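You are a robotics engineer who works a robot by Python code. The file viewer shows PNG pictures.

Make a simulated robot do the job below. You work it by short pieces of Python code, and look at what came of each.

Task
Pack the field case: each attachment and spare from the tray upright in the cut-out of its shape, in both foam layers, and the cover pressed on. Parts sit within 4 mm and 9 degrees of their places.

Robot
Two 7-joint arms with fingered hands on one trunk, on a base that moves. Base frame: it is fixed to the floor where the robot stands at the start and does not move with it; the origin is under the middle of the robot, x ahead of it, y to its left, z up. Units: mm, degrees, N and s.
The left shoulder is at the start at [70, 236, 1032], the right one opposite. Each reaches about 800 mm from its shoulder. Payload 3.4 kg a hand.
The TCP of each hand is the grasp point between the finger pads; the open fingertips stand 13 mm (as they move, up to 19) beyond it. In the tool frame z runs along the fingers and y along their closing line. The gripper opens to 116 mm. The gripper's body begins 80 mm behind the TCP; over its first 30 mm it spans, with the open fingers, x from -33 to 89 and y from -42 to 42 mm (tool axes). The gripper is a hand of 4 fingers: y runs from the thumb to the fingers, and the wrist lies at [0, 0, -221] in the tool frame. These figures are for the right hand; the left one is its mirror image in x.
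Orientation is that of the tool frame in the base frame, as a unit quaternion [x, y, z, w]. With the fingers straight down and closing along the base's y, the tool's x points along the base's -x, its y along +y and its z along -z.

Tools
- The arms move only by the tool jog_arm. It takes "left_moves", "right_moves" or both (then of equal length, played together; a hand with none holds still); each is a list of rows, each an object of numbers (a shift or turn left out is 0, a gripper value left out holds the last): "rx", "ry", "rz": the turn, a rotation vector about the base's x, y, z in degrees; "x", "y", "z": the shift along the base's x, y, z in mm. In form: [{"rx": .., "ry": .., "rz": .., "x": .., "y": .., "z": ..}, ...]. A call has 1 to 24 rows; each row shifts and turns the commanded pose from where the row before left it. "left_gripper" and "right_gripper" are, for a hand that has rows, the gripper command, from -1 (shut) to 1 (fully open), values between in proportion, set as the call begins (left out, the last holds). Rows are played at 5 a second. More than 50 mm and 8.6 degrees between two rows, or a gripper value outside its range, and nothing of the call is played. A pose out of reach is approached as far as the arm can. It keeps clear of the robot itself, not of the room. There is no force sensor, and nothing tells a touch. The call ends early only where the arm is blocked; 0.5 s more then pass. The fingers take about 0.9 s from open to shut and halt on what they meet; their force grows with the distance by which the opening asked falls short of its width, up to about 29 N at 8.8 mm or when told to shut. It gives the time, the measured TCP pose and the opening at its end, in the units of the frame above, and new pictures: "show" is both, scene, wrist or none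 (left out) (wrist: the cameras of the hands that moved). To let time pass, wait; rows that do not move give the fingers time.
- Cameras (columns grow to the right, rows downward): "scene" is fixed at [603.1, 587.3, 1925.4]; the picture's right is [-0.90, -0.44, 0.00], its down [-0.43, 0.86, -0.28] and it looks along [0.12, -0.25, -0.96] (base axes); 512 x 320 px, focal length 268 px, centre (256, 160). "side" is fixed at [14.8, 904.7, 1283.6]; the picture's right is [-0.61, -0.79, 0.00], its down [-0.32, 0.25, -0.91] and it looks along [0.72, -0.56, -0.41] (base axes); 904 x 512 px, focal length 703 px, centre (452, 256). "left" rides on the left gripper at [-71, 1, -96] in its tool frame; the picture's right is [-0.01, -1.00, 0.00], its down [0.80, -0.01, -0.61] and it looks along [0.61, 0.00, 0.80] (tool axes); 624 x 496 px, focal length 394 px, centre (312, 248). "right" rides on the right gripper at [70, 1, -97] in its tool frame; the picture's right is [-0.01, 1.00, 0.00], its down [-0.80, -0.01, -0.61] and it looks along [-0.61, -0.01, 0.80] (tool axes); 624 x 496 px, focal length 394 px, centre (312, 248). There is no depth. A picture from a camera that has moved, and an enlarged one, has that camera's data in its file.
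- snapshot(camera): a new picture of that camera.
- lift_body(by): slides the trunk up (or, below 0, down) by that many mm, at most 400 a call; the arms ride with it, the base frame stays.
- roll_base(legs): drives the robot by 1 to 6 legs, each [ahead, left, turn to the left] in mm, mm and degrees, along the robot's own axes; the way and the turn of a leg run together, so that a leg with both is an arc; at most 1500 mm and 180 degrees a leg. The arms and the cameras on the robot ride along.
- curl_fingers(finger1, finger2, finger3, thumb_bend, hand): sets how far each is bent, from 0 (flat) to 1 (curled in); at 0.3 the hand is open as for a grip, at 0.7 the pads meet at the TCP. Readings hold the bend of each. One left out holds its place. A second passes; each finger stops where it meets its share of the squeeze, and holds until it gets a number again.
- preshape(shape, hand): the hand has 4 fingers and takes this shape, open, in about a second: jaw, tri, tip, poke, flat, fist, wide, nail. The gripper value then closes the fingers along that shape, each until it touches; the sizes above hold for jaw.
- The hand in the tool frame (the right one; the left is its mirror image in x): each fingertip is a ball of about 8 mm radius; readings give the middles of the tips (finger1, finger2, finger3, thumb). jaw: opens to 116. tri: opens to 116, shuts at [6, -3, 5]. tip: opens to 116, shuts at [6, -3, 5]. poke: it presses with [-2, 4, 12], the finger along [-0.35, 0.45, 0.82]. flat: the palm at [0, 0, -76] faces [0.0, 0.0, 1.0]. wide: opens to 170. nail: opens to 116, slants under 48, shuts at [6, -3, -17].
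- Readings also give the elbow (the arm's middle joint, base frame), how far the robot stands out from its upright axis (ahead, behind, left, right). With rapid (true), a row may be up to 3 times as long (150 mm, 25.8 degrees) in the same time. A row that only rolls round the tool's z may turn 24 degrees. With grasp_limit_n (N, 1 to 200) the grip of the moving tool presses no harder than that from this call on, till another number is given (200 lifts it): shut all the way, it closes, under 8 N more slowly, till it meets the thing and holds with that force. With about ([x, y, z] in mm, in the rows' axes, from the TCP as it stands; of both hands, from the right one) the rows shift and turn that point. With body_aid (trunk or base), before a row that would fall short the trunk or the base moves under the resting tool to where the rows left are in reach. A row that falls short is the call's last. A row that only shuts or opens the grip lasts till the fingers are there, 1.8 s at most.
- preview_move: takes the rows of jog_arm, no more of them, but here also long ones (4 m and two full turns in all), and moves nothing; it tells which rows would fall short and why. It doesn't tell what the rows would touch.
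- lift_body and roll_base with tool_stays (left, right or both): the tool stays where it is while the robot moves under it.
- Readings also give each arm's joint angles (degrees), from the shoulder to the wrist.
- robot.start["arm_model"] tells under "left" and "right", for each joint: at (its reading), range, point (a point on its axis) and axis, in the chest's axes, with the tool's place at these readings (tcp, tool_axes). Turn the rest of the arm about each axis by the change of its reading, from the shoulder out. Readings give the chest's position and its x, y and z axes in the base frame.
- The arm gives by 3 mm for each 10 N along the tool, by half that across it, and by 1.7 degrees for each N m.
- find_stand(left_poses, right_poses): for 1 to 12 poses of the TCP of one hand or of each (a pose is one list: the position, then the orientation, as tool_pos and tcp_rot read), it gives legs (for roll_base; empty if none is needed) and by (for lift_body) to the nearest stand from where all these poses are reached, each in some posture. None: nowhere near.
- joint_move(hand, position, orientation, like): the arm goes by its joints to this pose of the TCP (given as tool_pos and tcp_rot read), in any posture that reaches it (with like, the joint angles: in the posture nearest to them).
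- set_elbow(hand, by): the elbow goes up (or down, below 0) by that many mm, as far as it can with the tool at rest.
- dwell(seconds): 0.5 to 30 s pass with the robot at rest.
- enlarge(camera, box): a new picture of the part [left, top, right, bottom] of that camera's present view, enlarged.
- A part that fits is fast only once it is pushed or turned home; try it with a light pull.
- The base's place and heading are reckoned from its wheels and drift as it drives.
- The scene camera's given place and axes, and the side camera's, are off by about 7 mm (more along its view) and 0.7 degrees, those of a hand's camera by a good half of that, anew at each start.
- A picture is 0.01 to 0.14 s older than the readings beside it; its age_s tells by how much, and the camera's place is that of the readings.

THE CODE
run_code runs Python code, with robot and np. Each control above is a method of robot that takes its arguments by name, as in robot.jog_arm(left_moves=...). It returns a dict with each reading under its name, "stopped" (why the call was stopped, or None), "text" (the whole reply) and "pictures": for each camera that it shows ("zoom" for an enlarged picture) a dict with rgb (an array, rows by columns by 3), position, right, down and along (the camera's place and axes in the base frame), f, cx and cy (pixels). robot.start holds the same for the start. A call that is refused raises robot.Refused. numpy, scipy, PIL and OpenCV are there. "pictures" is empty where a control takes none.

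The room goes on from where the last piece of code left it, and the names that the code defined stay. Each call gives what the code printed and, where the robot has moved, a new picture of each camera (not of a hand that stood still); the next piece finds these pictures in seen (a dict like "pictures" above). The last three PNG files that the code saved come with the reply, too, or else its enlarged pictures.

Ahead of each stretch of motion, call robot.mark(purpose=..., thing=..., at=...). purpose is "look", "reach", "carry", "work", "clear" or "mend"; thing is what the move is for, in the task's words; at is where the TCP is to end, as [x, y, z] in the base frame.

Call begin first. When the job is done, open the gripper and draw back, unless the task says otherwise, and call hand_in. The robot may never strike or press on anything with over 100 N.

Request:
begin()

```text
The code runs in /workdir/runs/start0.
clock: 0.0
left_tool_pos: [443.1, 376.0, 1134.5]
left_tcp_rot: [0.0, 1.0, -0.001, -0.001]
left_finger_gap: 116.0
left_shape: jaw
left_bend: [0.3, 0.3, 0.3, 0.3]
left_fingertips: [[-18.2, 65.9, 5.3], [19.0, 66.1, 5.5], [18.9, -66.3, 5.2], [-19.7, -66.1, 5.0]]
left_joint angles: [-16.1, 142.7, 28.2, 68.0, -42.8, 108.2, -82.7]
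left_elbow: [153.8, 391.0, 1240.8]
right_tool_pos: [457.3, 7.8, 1142.0]
right_tcp_rot: [0.001, 1.0, -0.001, -0.001]
right_finger_gap: 115.7
right_shape: jaw
right_bend: [0.3, 0.3, 0.3, 0.3]
right_fingertips: [[19.3, 66.2, 5.5], [-18.5, 65.3, 4.2], [-19.1, -66.8, 5.0], [19.9, -66.1, 5.7]]
right_joint angles: [134.6, -5.0, -99.5, 39.6, 130.1, -115.1, -40.0]
right_elbow: [263.2, -182.9, 1218.3]
trunk travel left (down, up): [-538.0, 402.0]
robot x, y, heading: [-1.4, -2.1, 0.0]
stands out: [538.0, 263.0, 466.0, 292.0]
chest position: [2.9, 1.1, 1032.0]
chest axes: [[1.0, 0.0, -0.0025], [0.0, 1.0, -0.0013], [0.0025, 0.0013, 1.0]]
at 0 s; pictures: scene, right, left, side
```

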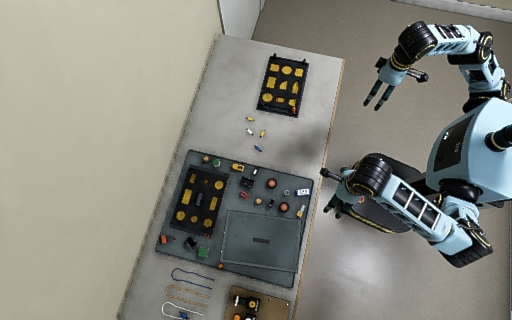

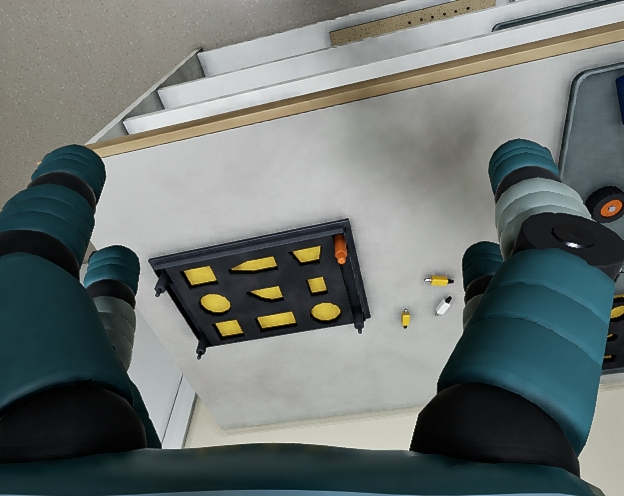

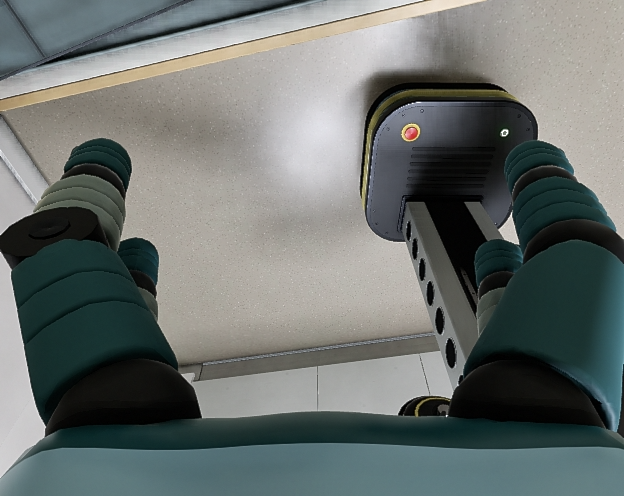

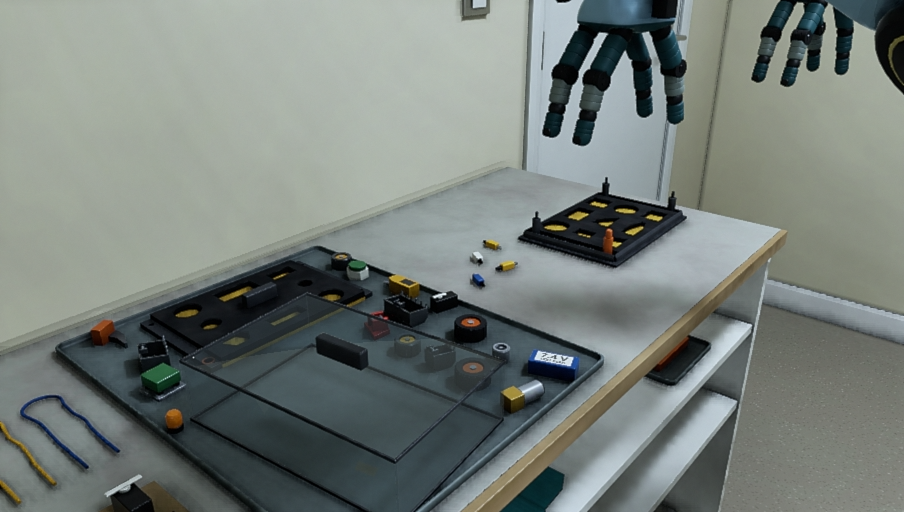

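```python
print(robot.start.keys())
print(robot.start['arm_model'])
for k,v in robot.start['pictures'].items():
    print(k,{a:(b if a!='rgb' else b.shape) for a,b in v.items()})
r=robot.enlarge(camera='scene',box=[150,140,320,300])
r=robot.enlarge(camera='scene',box=[240,45,325,125])
r=robot.enlarge(camera='side',box=[500,160,700,280])
```

```text
dict_keys(['stopped', 'text', 'clock', 'left_tool_pos', 'left_tcp_rot', 'left_finger_gap', 'left_shape', 'left_bend', 'left_fingertips', 'left_joint angles', 'left_elbow', 'right_tool_pos', 'right_tcp_rot', 'right_finger_gap', 'right_shape', 'right_bend', 'right_fingertips', 'right_joint angles', 'right_elbow', 'trunk travel left (down, up)', 'robot x, y, heading', 'stands out', 'chest position', 'chest axes', 'pictures', 'arm_model'])
{'left': {'at': [-16.15, 142.66, 28.18, 68.01, -42.82, 108.19, -82.7], 'range': [[-66.0, 170.0], [-23.0, 147.0], [-147.0, 147.0], [2.0, 144.0], [-164.0, 164.0], [-115.0, 115.0], [-172.0, 172.0]], 'point': [[67.4, 167.8, 0.5], [67.4, 234.7, 0.6], [85.4, 284.4, 63.3], [153.9, 389.6, 210.7], [241.2, 397.9, 261.4], [435.4, 372.9, 326.6], [435.6, 372.9, 271.6]], 'axis': [[0.0, -1.0, -0.0013], [0.9612, 0.0004, -0.2757], [-0.2192, -0.6056, -0.765], [0.3064, 0.7017, -0.6432], [-0.941, 0.1214, -0.3159], [0.1272, 0.9919, 0.0023], [-0.0041, -0.0018, 1.0]], 'slides': [False, False, False, False, False, False, False], 'tcp': [436.3, 373.2, 105.2], 'tool_axes': [[-1.0, 0.0002, -0.0041], [0.0002, 1.0, 0.0018], [0.0041, 0.0018, -1.0]]}, 'right': {'at': [134.62, -4.98, -99.49, 39.65, 130.06, -115.08, -39.97], 'range': [[-66.0, 170.0], [-23.0, 147.0], [-147.0, 147.0], [2.0, 144.0], [-164.0, 164.0], [-115.0, 115.0], [-172.0, 172.0]], 'point': [[67.4, -170.6, 0.0], [67.4, -237.5, -0.1], [125.4, -230.4, 57.5], [262.4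, -185.8, 186.8], [330.5, -138.6, 245.1], [450.2, 4.4, 333.4], [450.4, 4.5, 278.4]], 'axis': [[0.0, -1.0, -0.0013], [0.7042, 0.001, -0.71], [0.7073, 0.0858, 0.7017], [-0.7047, 0.1634, 0.6904], [0.58, 0.6932, 0.428], [0.7663, -0.6425, 0.0021], [0.0045, 0.0021, -1.0]], 'slides': [False, False, False, False, False, False, False], 'tcp': [451.2, 4.9, 112.0], 'tool_axes': [[-1.0, 0.0001, -0.0045], [0.0001, 1.0, 0.0021], [0.0045, 0.0021, -1.0]]}}
scene {'position': array([ 603.1,  587.3, 1925.4]), 'right': array([-0.8956, -0.4448,  0.    ]), 'down': array([-0.4271,  0.8599, -0.2797]), 'along': array([ 0.1244, -0.2505, -0.9601]), 'f': 268.4, 'cx': 256.0, 'cy': 160.0, 'age_s': 0.096, 'rgb': (320, 512, 3)}
right {'position': array([ 387.6,   10. , 1237.7]), 'right': array([ 0.0084,  1.    , -0.0025]), 'down': array([ 0.7947, -0.0052,  0.6069]), 'along': array([ 0.6069, -0.0071, -0.7947]), 'f': 394.0, 'cx': 312.0, 'cy': 248.0, 'age_s': 0.028, 'rgb': (496, 624, 3)}
left {'position': array([ 513.6,  375.7, 1228.8]), 'right': array([ 0.0096, -1.    ,  0.0016]), 'down': array([-0.7946, -0.0067,  0.6071]), 'along': array([-0.6071, -0.0071, -0.7946]), 'f': 394.0, 'cx': 312.0, 'cy': 248.0, 'age_s': 0.047, 'rgb': (496, 624, 3)}
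side {'position': array([  14.8,  904.7, 1283.6]), 'right': array([-0.6134, -0.7898,  0.    ]), 'down': array([-0.3232,  0.251 , -0.9124]), 'along': array([ 0.7206, -0.5597, -0.4092]), 'f': 703.4, 'cx': 452.0, 'cy': 256.0, 'age_s': 0.088, 'rgb': (512, 904, 3)}
at 0 s; pictures: 002_zoom.png, 003_zoom.png, 004_zoom.png
```

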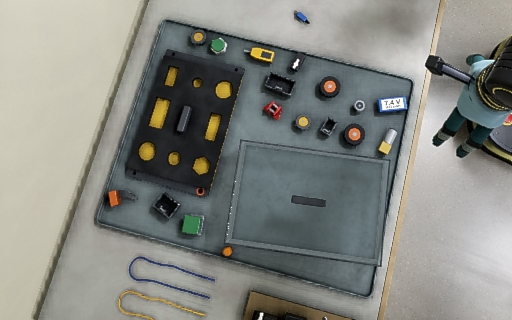

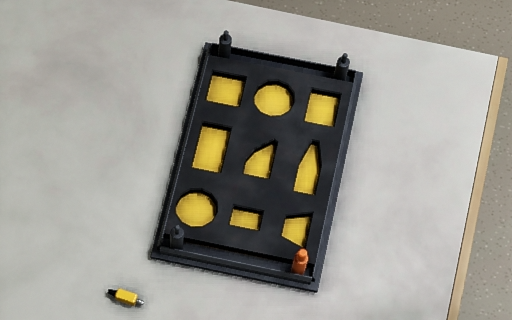

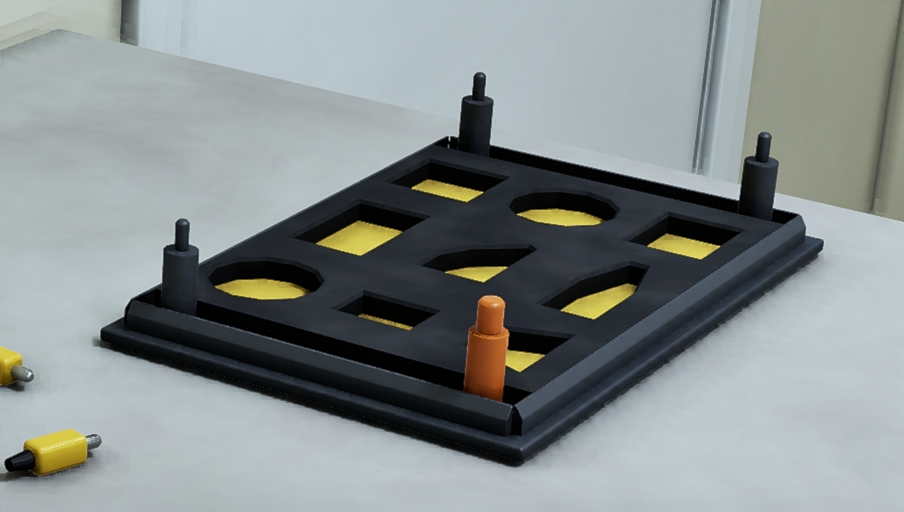

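```python
from PIL import Image
import cv2, os
def save(p,name,scale=1):
    im=p['rgb'] if isinstance(p,dict) else p
    if scale!=1: im=cv2.resize(im,None,fx=scale,fy=scale,interpolation=cv2.INTER_CUBIC)
    Image.fromarray(im).save(name)
def zoom(cam,box):
    return robot.enlarge(camera=cam,box=box)['pictures']['zoom']
Z={}
Z['s1']=zoom('side',[310,235,470,345]);
Z['s2']=zoom('side',[430,295,600,425]);
Z['s3']=zoom('side',[60,300,240,450]);
for k in ['s1','s2','s3']:
    print({a:(b if a!='rgb' else b.shape) for a,b in Z[k].items()})
    save(Z[k],k+'.png')
```

```text
{'position': array([  14.8,  904.7, 1283.6]), 'right': array([-0.6134, -0.7898,  0.    ]), 'down': array([-0.3232,  0.251 , -0.9124]), 'along': array([ 0.7206, -0.5597, -0.4092]), 'f': 3273.8, 'cx': 740.6, 'cy': 97.7, 'age_s': 0.088, 'rgb': (512, 904, 3)}
{'position': array([  14.8,  904.7, 1283.6]), 'right': array([-0.6134, -0.7898,  0.    ]), 'down': array([-0.3232,  0.251 , -0.9124]), 'along': array([ 0.7206, -0.5597, -0.4092]), 'f': 2770.1, 'cx': 203.9, 'cy': -153.6, 'age_s': 0.088, 'rgb': (512, 904, 3)}
{'position': array([  14.8,  904.7, 1283.6]), 'right': array([-0.6134, -0.7898,  0.    ]), 'down': array([-0.3232,  0.251 , -0.9124]), 'along': array([ 0.7206, -0.5597, -0.4092]), 'f': 2400.8, 'cx': 1482.8, 'cy': -150.2, 'age_s': 0.088, 'rgb': (512, 904, 3)}
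at 0 s; pictures: s1.png, s2.png, s3.png
```

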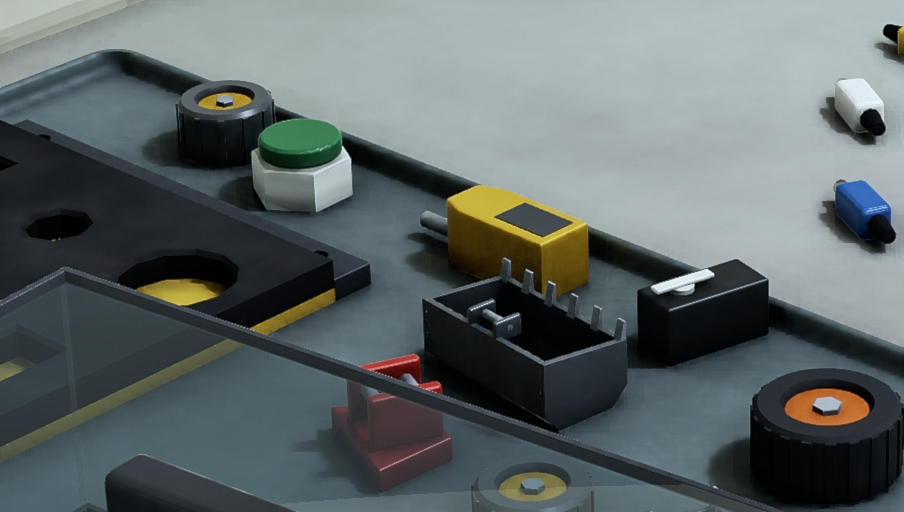

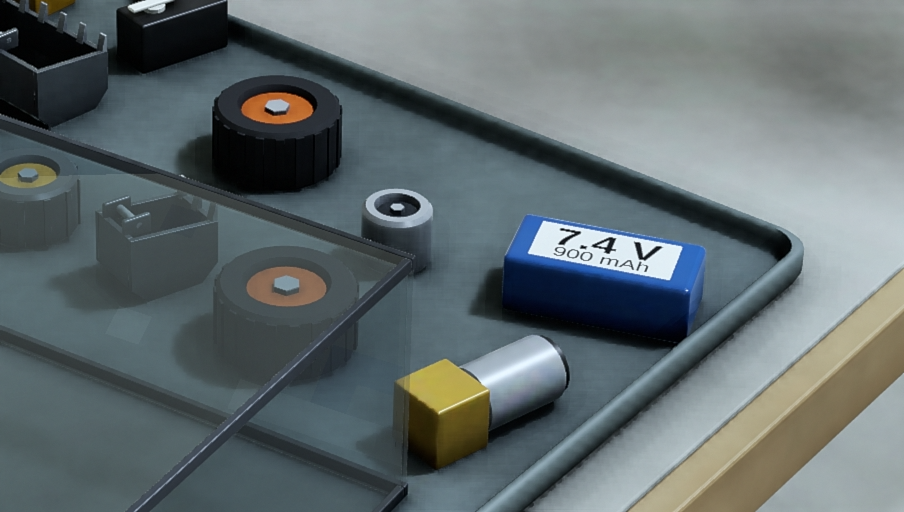

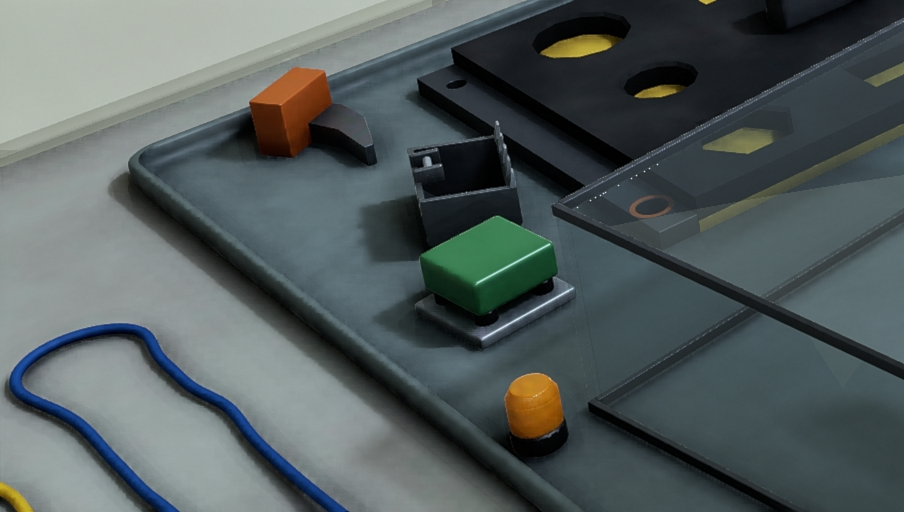

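```python
Z['c1']=zoom('scene',[230,160,315,220]);
Z['c2']=zoom('scene',[165,148,255,238]);
Z['c3']=zoom('scene',[152,222,237,276]);
for k in ['c1','c2','c3']:
    print({a:(b if a!='rgb' else b.shape) for a,b in Z[k].items()})
    save(Z[k],k+'.png',2)
```

```text
{'position': array([ 603.1,  587.3, 1925.4]), 'right': array([-0.8956, -0.4448,  0.    ]), 'down': array([-0.4271,  0.8599, -0.2797]), 'along': array([ 0.1244, -0.2505, -0.9601]), 'f': 1431.2, 'cx': 168.0, 'cy': 0.0, 'age_s': 0.096, 'rgb': (320, 512, 3)}
{'position': array([ 603.1,  587.3, 1925.4]), 'right': array([-0.8956, -0.4448,  0.    ]), 'down': array([-0.4271,  0.8599, -0.2797]), 'along': array([ 0.1244, -0.2505, -0.9601]), 'f': 954.2, 'cx': 419.6, 'cy': 42.7, 'age_s': 0.096, 'rgb': (320, 512, 3)}
{'position': array([ 603.1,  587.3, 1925.4]), 'right': array([-0.8956, -0.4448,  0.    ]), 'down': array([-0.4271,  0.8599, -0.2797]), 'along': array([ 0.1244, -0.2505, -0.9601]), 'f': 1590.3, 'cx': 620.4, 'cy': -367.4, 'age_s': 0.096, 'rgb': (320, 512, 3)}
at 0 s; pictures: c1.png, c2.png, c3.png
```

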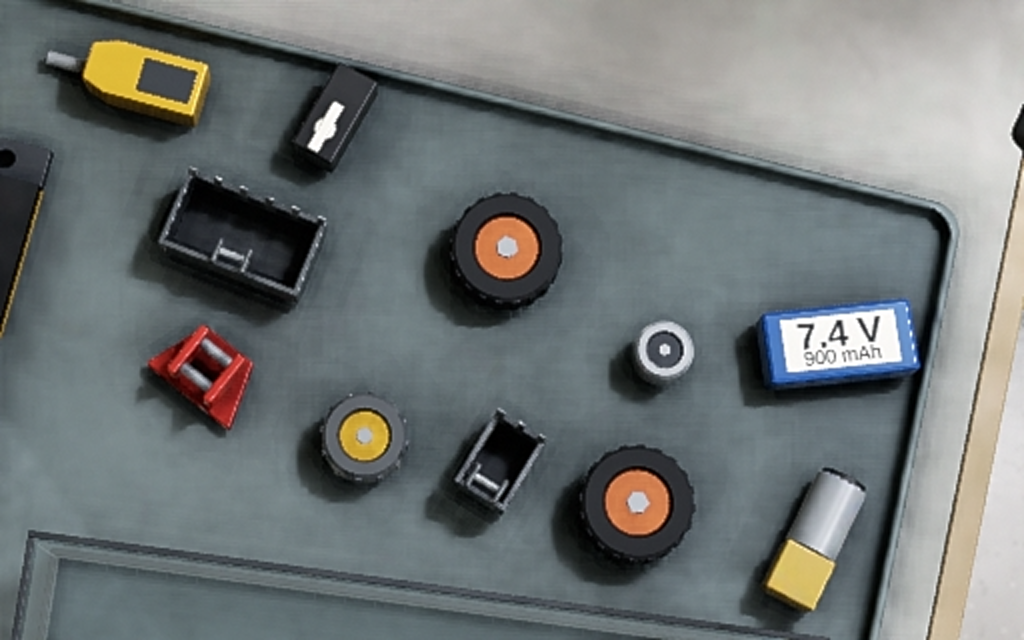

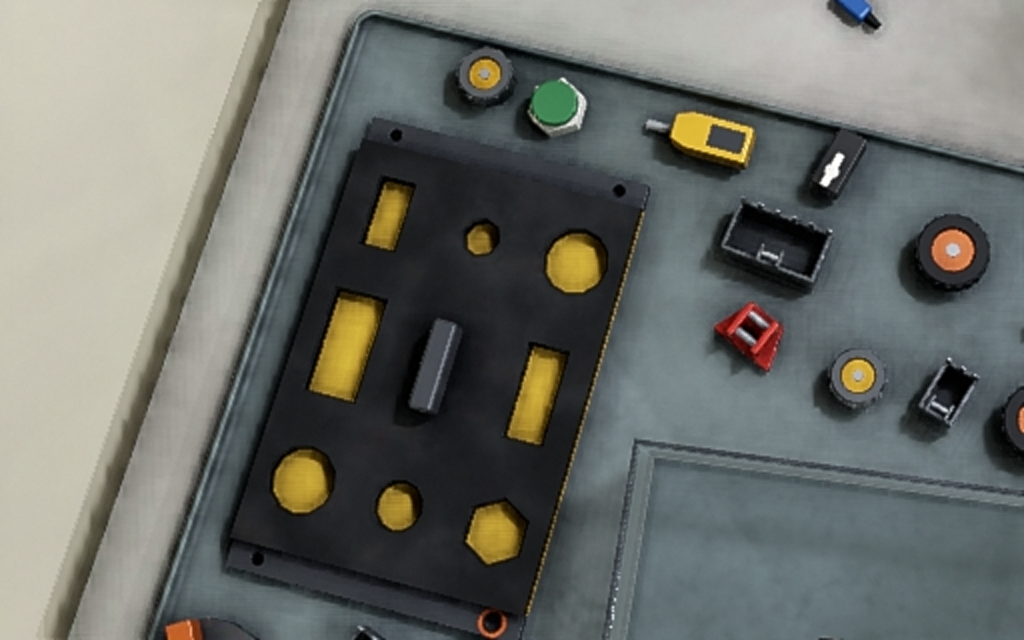

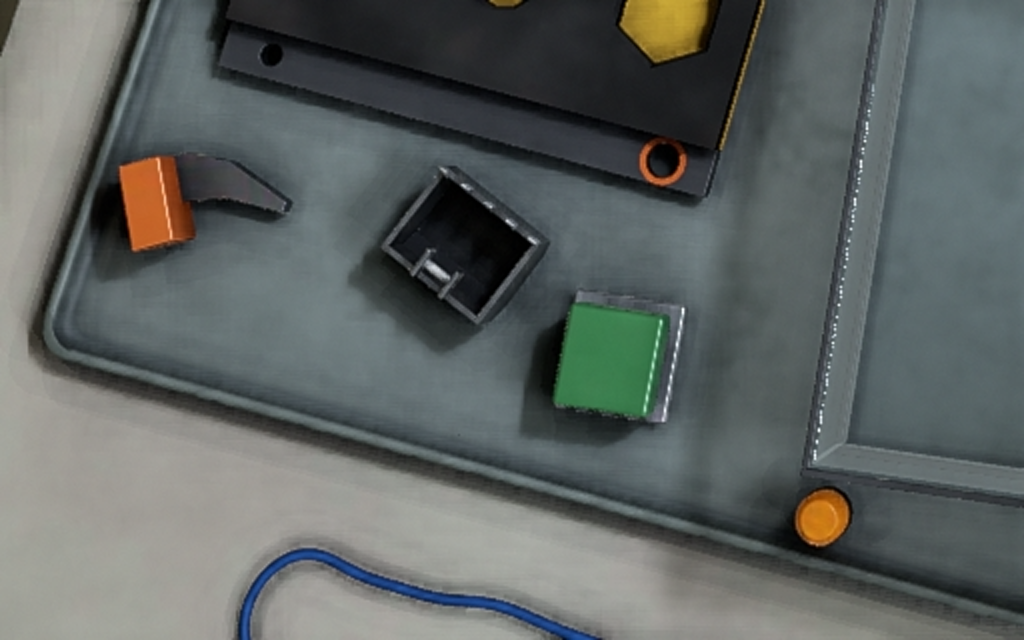

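```python
from scipy.spatial.transform import Rotation as Rot
P0=robot.start['pictures']
def ray(p,u,v):
    d=np.array(p['along'])+np.array(p['right'])*(u-p['cx'])/p['f']+np.array(p['down'])*(v-p['cy'])/p['f']
    return np.array(p['position'],float),d/np.linalg.norm(d)
def onz(p,u,v,z):
    o,d=ray(p,u,v); return o+d*(z-o[2])/d[2]
def proj(p,X):
    X=np.asarray(X,float)-p['position']
    z=X@p['along']
    return np.stack([p['cx']+p['f']*(X@p['right'])/z,p['cy']+p['f']*(X@p['down'])/z],-1)
def tri(obs):
    A=np.zeros((3,3));b=np.zeros(3)
    rs=[ray(*o) for o in obs]
    for o,d in rs:
        M=np.eye(3)-np.outer(d,d);A+=M;b+=M@o
    X=np.linalg.solve(A,b)
    return X,[round(float(np.linalg.norm(np.cross(X-o,d))),1) for o,d in rs]
np.set_printoptions(precision=1,suppress=True,linewidth=160)
print('wheel big A hub',tri([(Z['c1'],507/2,246/2),(Z['s2'],277,106)]))
print('wheel big B hub',tri([(Z['c1'],638/2,502/2),(Z['s2'],287,284)]))
print('idler hub',tri([(Z['c1'],665/2,350/2),(Z['s2'],398,207)]))
print('small A hub',tri([(Z['c2'],484/2,73/2),(Z['s1'],225,101)]))
print('beacon',tri([(Z['c3'],822/2,520/2),(Z['s3'],532,386)]))
print('ripper tip',tri([(Z['c3'],288/2,207/2),(Z['s3'],371,148)]))
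Z['cb']=zoom('scene',[240,45,325,125]);Z['sb']=zoom('side',[500,160,700,280])
print('orange post',tri([(Z['cb'],302,254),(Z['sb'],491,300),(P0['right'],342,260)]))
print('post',tri([(Z['cb'],178,227),(Z['sb'],182,221),(P0['right'],360,332)]))
print('post',tri([(Z['cb'],226,32),(Z['sb'],479,74),(P0['right'],198,358)]))
print('post',tri([(Z['cb'],346,55),(Z['sb'],765,134),(P0['right'],157,295)]))
print('table corner',tri([(P0['scene'],344,59),(P0['side'],786,231)]))
```

```text
wheel big A hub (array([647.8, 367.6, 816.2]), [11.0, 11.0])
wheel big B hub (array([559.9, 435.4, 816.7]), [11.0, 11.0])
idler hub (array([575.1, 376.8, 814.8]), [10.9, 10.9])
small A hub (array([949.2, 395.3, 812.2]), [10.4, 10.4])
beacon (array([682.9, 750.3, 820.1]), [11.3, 11.3])
ripper tip (array([892.7, 745.6, 804.3]), [11.0, 11.0])
orange post (array([699.2,  37.7, 855.4]), [13.8, 9.1, 6.2])
post (array([835.4,  69.1, 854.8]), [14.6, 9.9, 6.3])
post (array([ 897.1, -182.6,  853.3]), [16.3, 8.6, 8.7])
post (array([ 759.4, -214.2,  854.2]), [17.4, 8.5, 10.0])
table corner (array([ 599. , -366.4,  782.5]), [9.9, 9.9])
at 0 s; pictures: 011_zoom.png, 012_zoom.png
```

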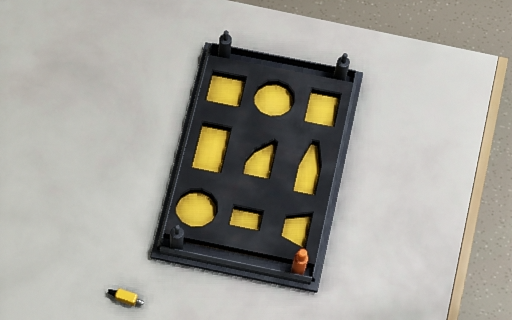

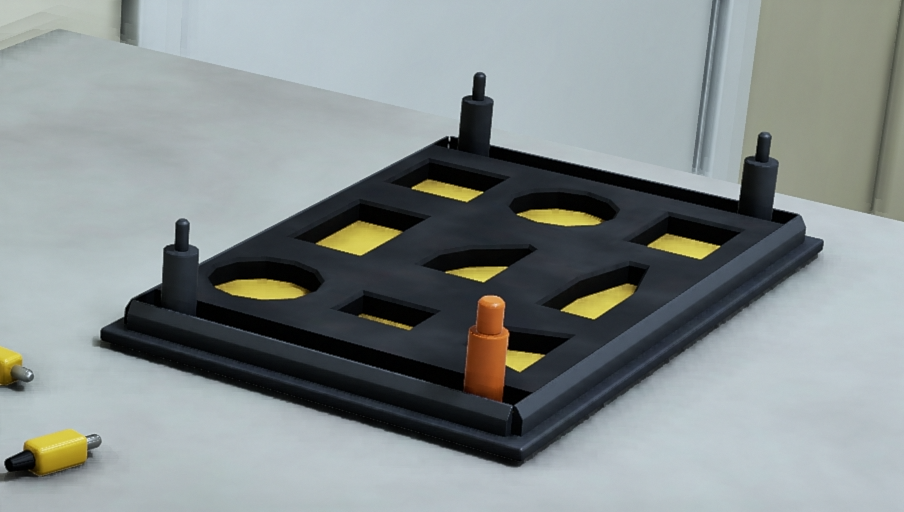

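```python
def ortho(p,x0,x1,y0,y1,z,s=1.0,grid=50):
    # picture: up=+x, left=+y
    xs=np.arange(x1,x0,-1/s);ys=np.arange(y1,y0,-1/s)
    X,Y=np.meshgrid(xs,ys,indexing='ij')
    uv=proj(p,np.stack([X,Y,np.full_like(X,z)],-1)).astype(np.float32)
    im=cv2.remap(p['rgb'],uv[...,0]-0.5,uv[...,1]-0.5,cv2.INTER_CUBIC)
    if grid:
        im=im.copy()
        for x in np.arange(np.ceil(x0/grid)*grid,x1,grid):
            r=int(round((x1-x)*s)); cv2.line(im,(0,r),(8,r),(255,0,0),1); cv2.putText(im,str(int(x)),(10,r+4),0,0.4,(255,0,0),1)
            for y in np.arange(np.ceil(y0/grid)*grid,y1,grid):
                c=int(round((y1-y)*s)); cv2.circle(im,(c,r),1,(255,0,0),-1)
        for y in np.arange(np.ceil(y0/grid)*grid,y1,grid):
            c=int(round((y1-y)*s)); cv2.line(im,(c,0),(c,8),(255,0,0),1); cv2.putText(im,str(int(y)),(c-12,20),0,0.4,(255,0,0),1)
    return im
Z['all']=zoom('scene',[110,30,360,320])
save(ortho(Z['all'],300,1100,-400,1000,795,1.0,100),'o.png')
Z['fl']=zoom('side',[520,20,710,160]);save(Z['fl'],'fl.png')
Z['fr']=zoom('side',[735,10,870,100]);save(Z['fr'],'fr.png')
```

```text
at 0 s; pictures: o.png, fl.png, fr.png
```

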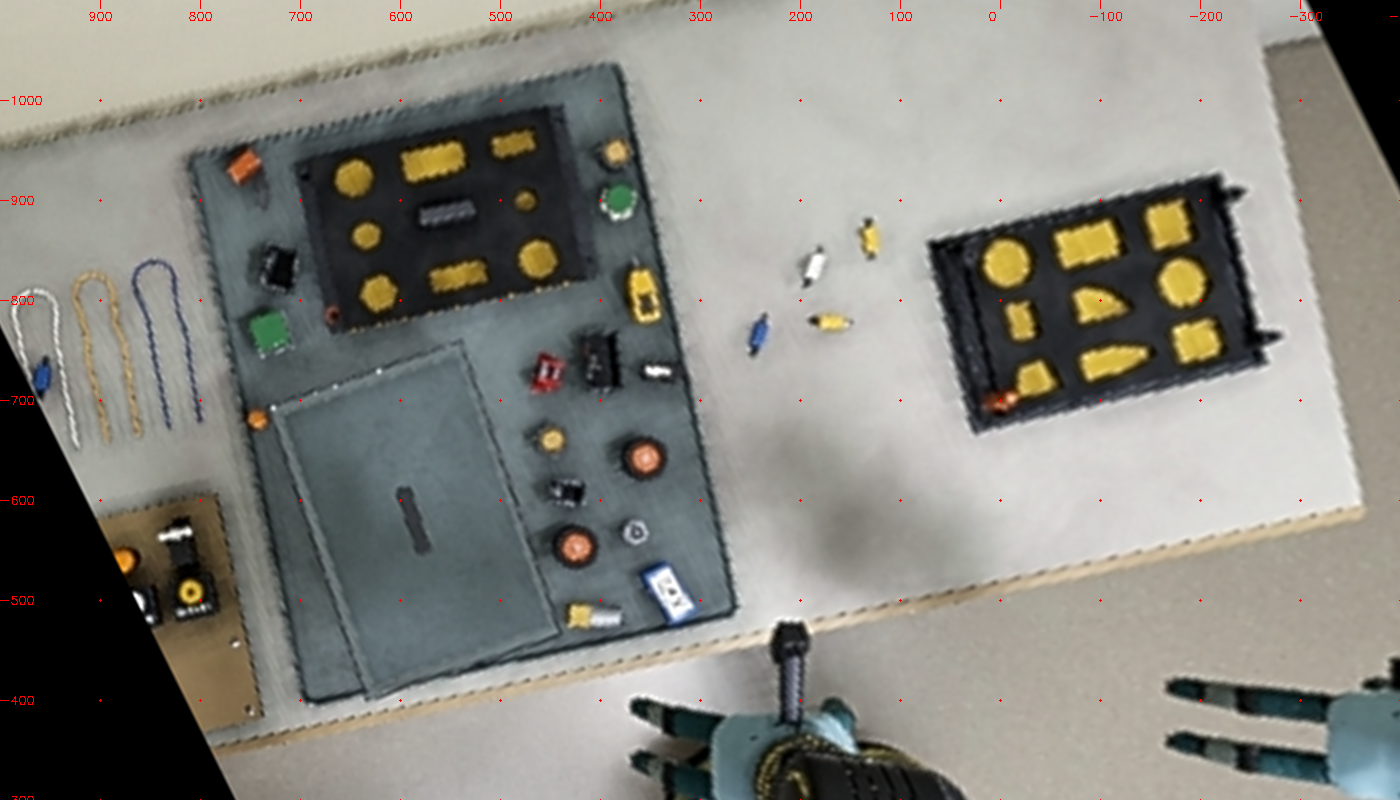

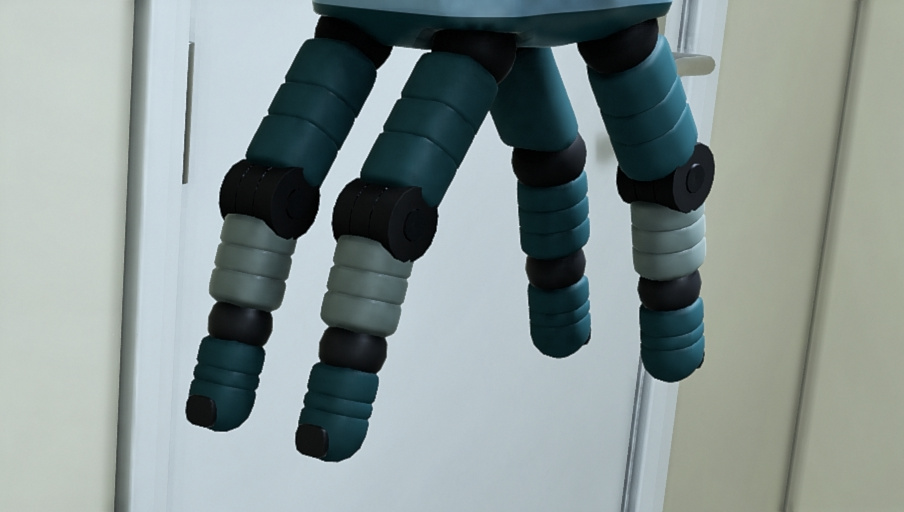

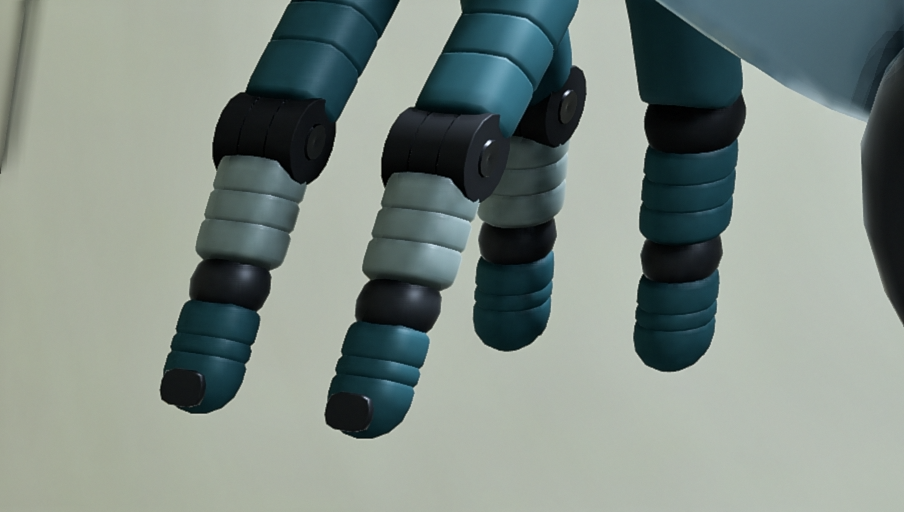

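```python
Z['bs']=zoom('scene',[310,110,512,260]);save(Z['bs'],'a.png',2)
Z['sh']=zoom('side',[480,230,904,512]);save(Z['sh'],'b.png')
Z['lb']=zoom('left',[330,60,570,260]);save(Z['lb'],'c.png')
for uv in [(362,195),(380,92),(450,82),(535,130),(400,241)]:
    print(uv,[onz(P0['left'],*uv,z) for z in (100,200,300)])
```

```text
(362, 195) [array([-129.3,  204.2,  100. ]), array([-72.4, 219.4, 200. ]), array([-15.4, 234.6, 300. ])]
(380, 92) [array([196.3, 182.6, 100. ]), array([224.4, 199.7, 200. ]), array([252.5, 216.8, 300. ])]
(450, 82) [array([224.4,  -5.5, 100. ]), array([250. ,  28.3, 200. ]), array([275.6,  62. , 300. ])]
(535, 130) [array([  92.8, -285.1,  100. ]), array([ 130. , -226.6,  200. ]), array([ 167.3, -168. ,  300. ])]
(400, 241) [array([-314.9,   52.7,  100. ]), array([-241.5,   81.3,  200. ]), array([-168.1,  110. ,  300. ])]
at 0 s; pictures: a.png, b.png, c.png
```

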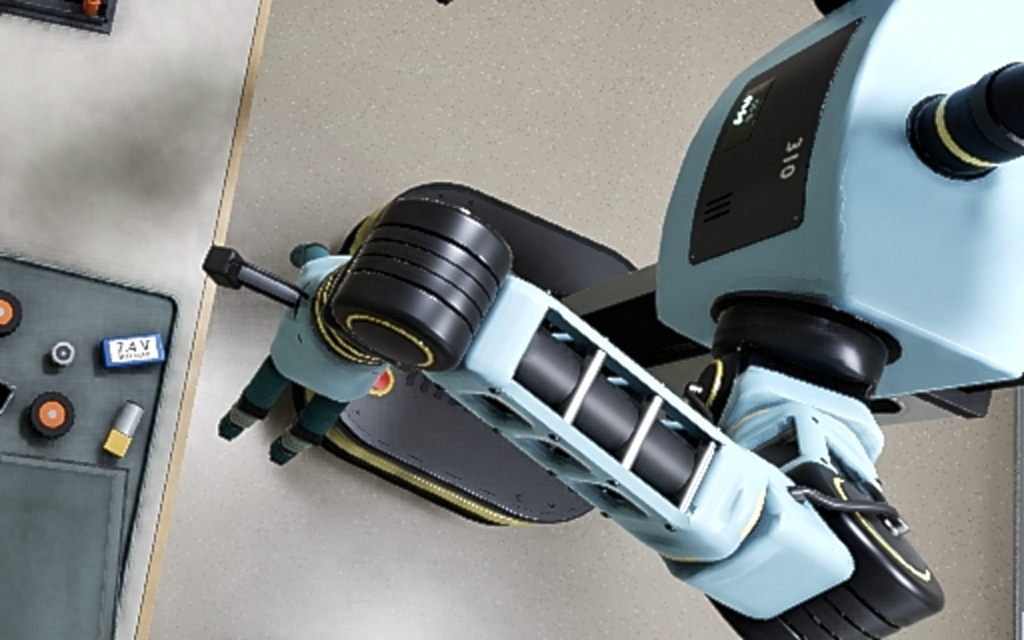

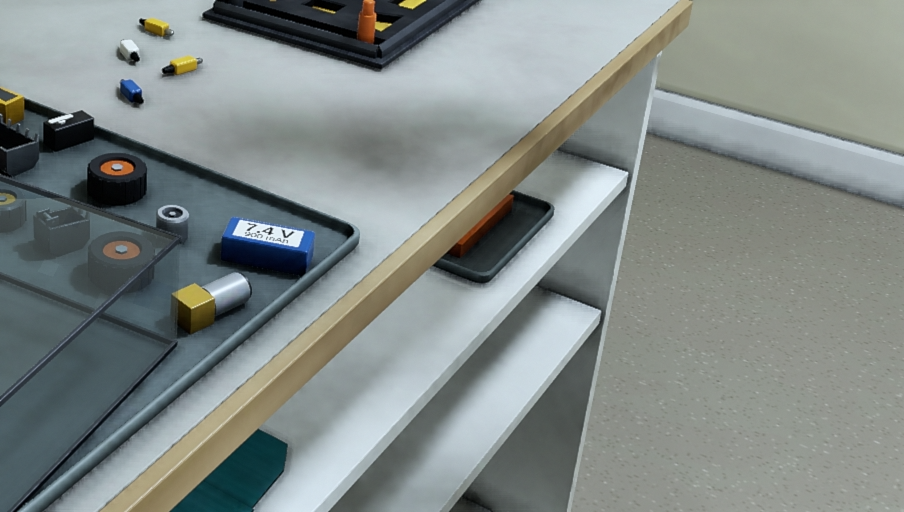

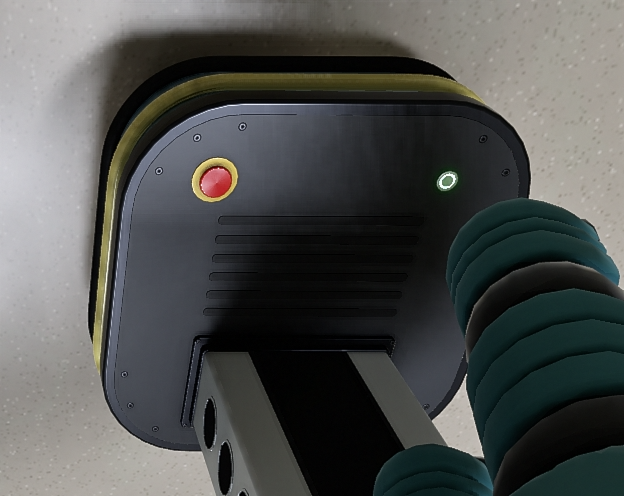

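```python
Z['t1']=zoom('scene',[350,65,435,118]);save(Z['t1'],'a.png',2)
Z['t2']=zoom('scene',[305,165,390,218]);save(Z['t2'],'b.png',2)
Z['rc']=zoom('right',[140,200,380,370]);save(Z['rc'],'c.png',2)
S=robot.start
def tips(r,h):
    R=Rot.from_quat(r[h+'_tcp_rot']);return R.apply(np.array(r[h+'_fingertips']))+np.array(r[h+'_tool_pos'])
for h,k,k2 in (('left','fl','t2'),('right','fr','t1')):
    print(h,tips(S,h),proj(Z[k],tips(S,h)),2*proj(Z[k2],tips(S,h)),proj(P0[h],tips(S,h)),sep='\n')
```

```text
left
[[ 461.3  441.9 1129. ]
 [ 424.1  442.1 1128.9]
 [ 424.2  309.7 1129.5]
 [ 462.8  309.9 1129.6]]
[[222.  386. ]
 [332.4 416.1]
 [670.4 338.2]
 [553.7 313.5]]
[[200.7 593.8]
 [343.2 664.4]
 [540.  180.9]
 [396.2 114.8]]
[[ 73.8 178.7]
 [112.7 277.7]
 [503.6 281. ]
 [545.1 178.6]]
right
[[ 438.1   74.  1136.4]
 [ 475.9   73.1 1137.6]
 [ 476.3  -59.  1137.1]
 [ 437.3  -58.3 1136.5]]
[[368.5 382.5]
 [203.1 351.5]
 [510.9 294.4]
 [678.4 319. ]]
[[272.2 584.1]
 [141.8 522.1]
 [303.7 138.6]
 [435.2 196.6]]
[[542.3 170.9]
 [502.2 275.1]
 [112.3 276.6]
 [ 72.2 171.3]]
at 0 s; pictures: a.png, b.png, c.png
```

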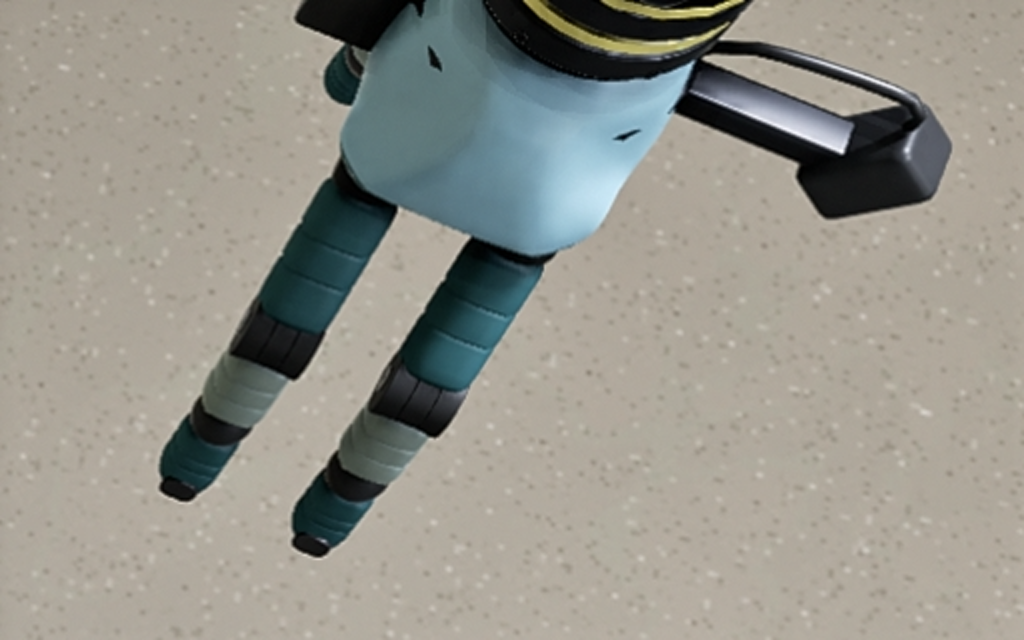

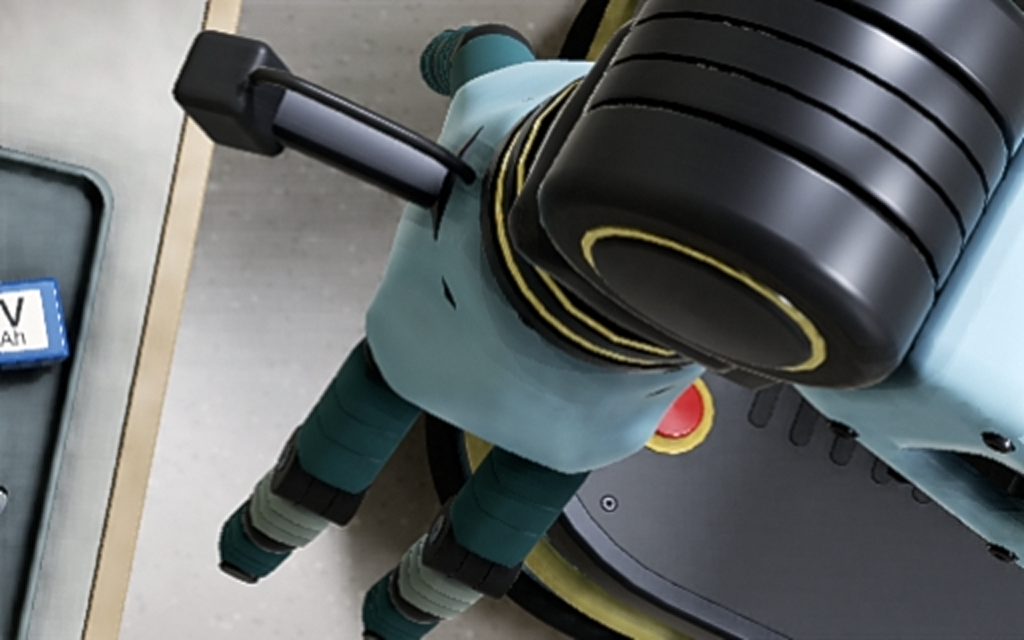

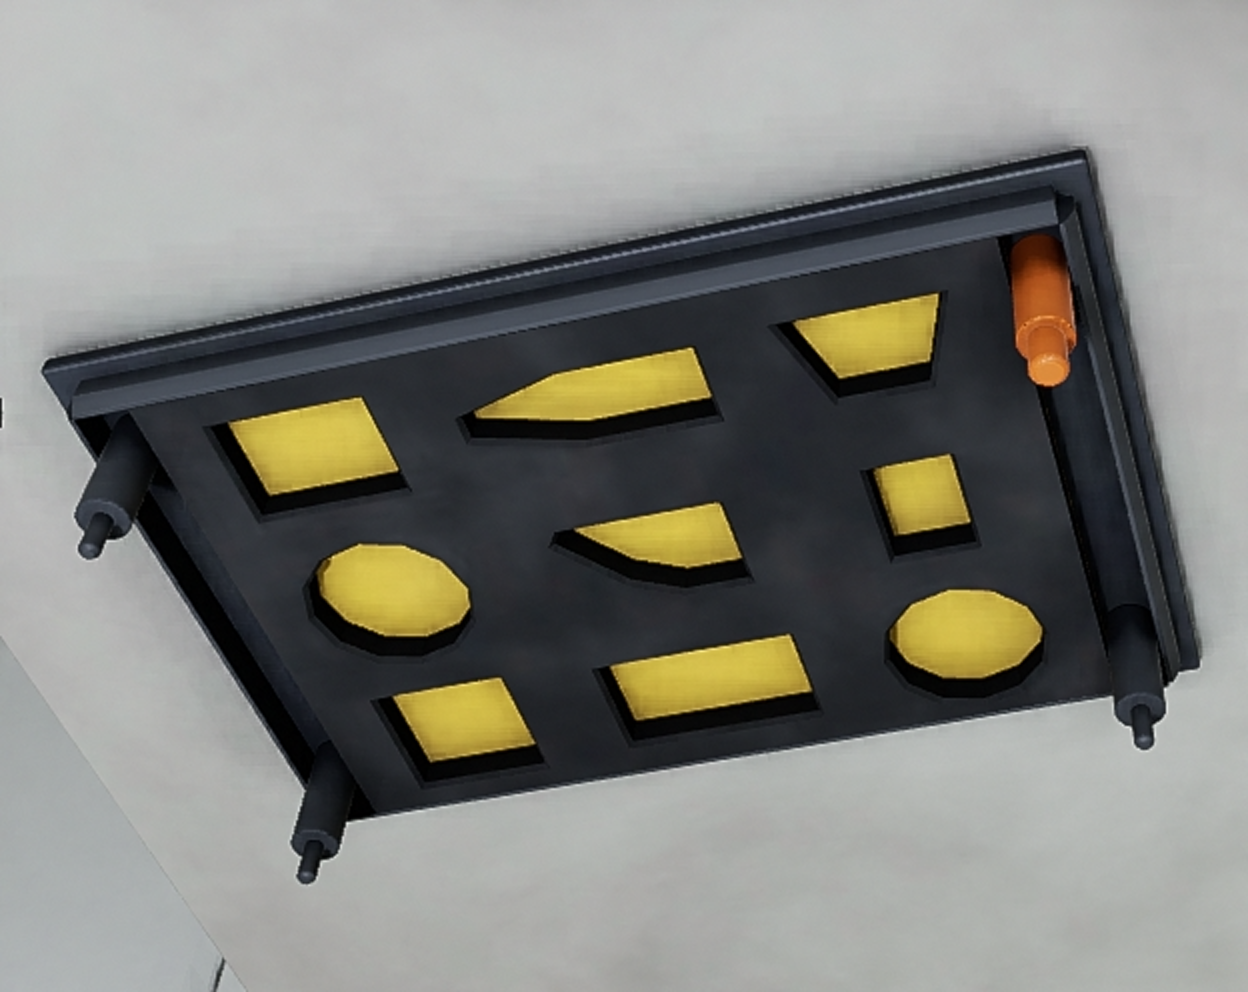

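```python
Z['cb1']=zoom('scene',[242,48,327,101]);Z['cb2']=zoom('scene',[235,75,320,128])
save(Z['cb1']['rgb'][:,120:420],'a.png',4);save(Z['cb2']['rgb'][:,50:400],'b.png',4)
Z['rh']=zoom('right',[0,100,624,330]);save(Z['rh'],'c.png',2)
```

```text
at 0 s; pictures: a.png, b.png, c.png
```

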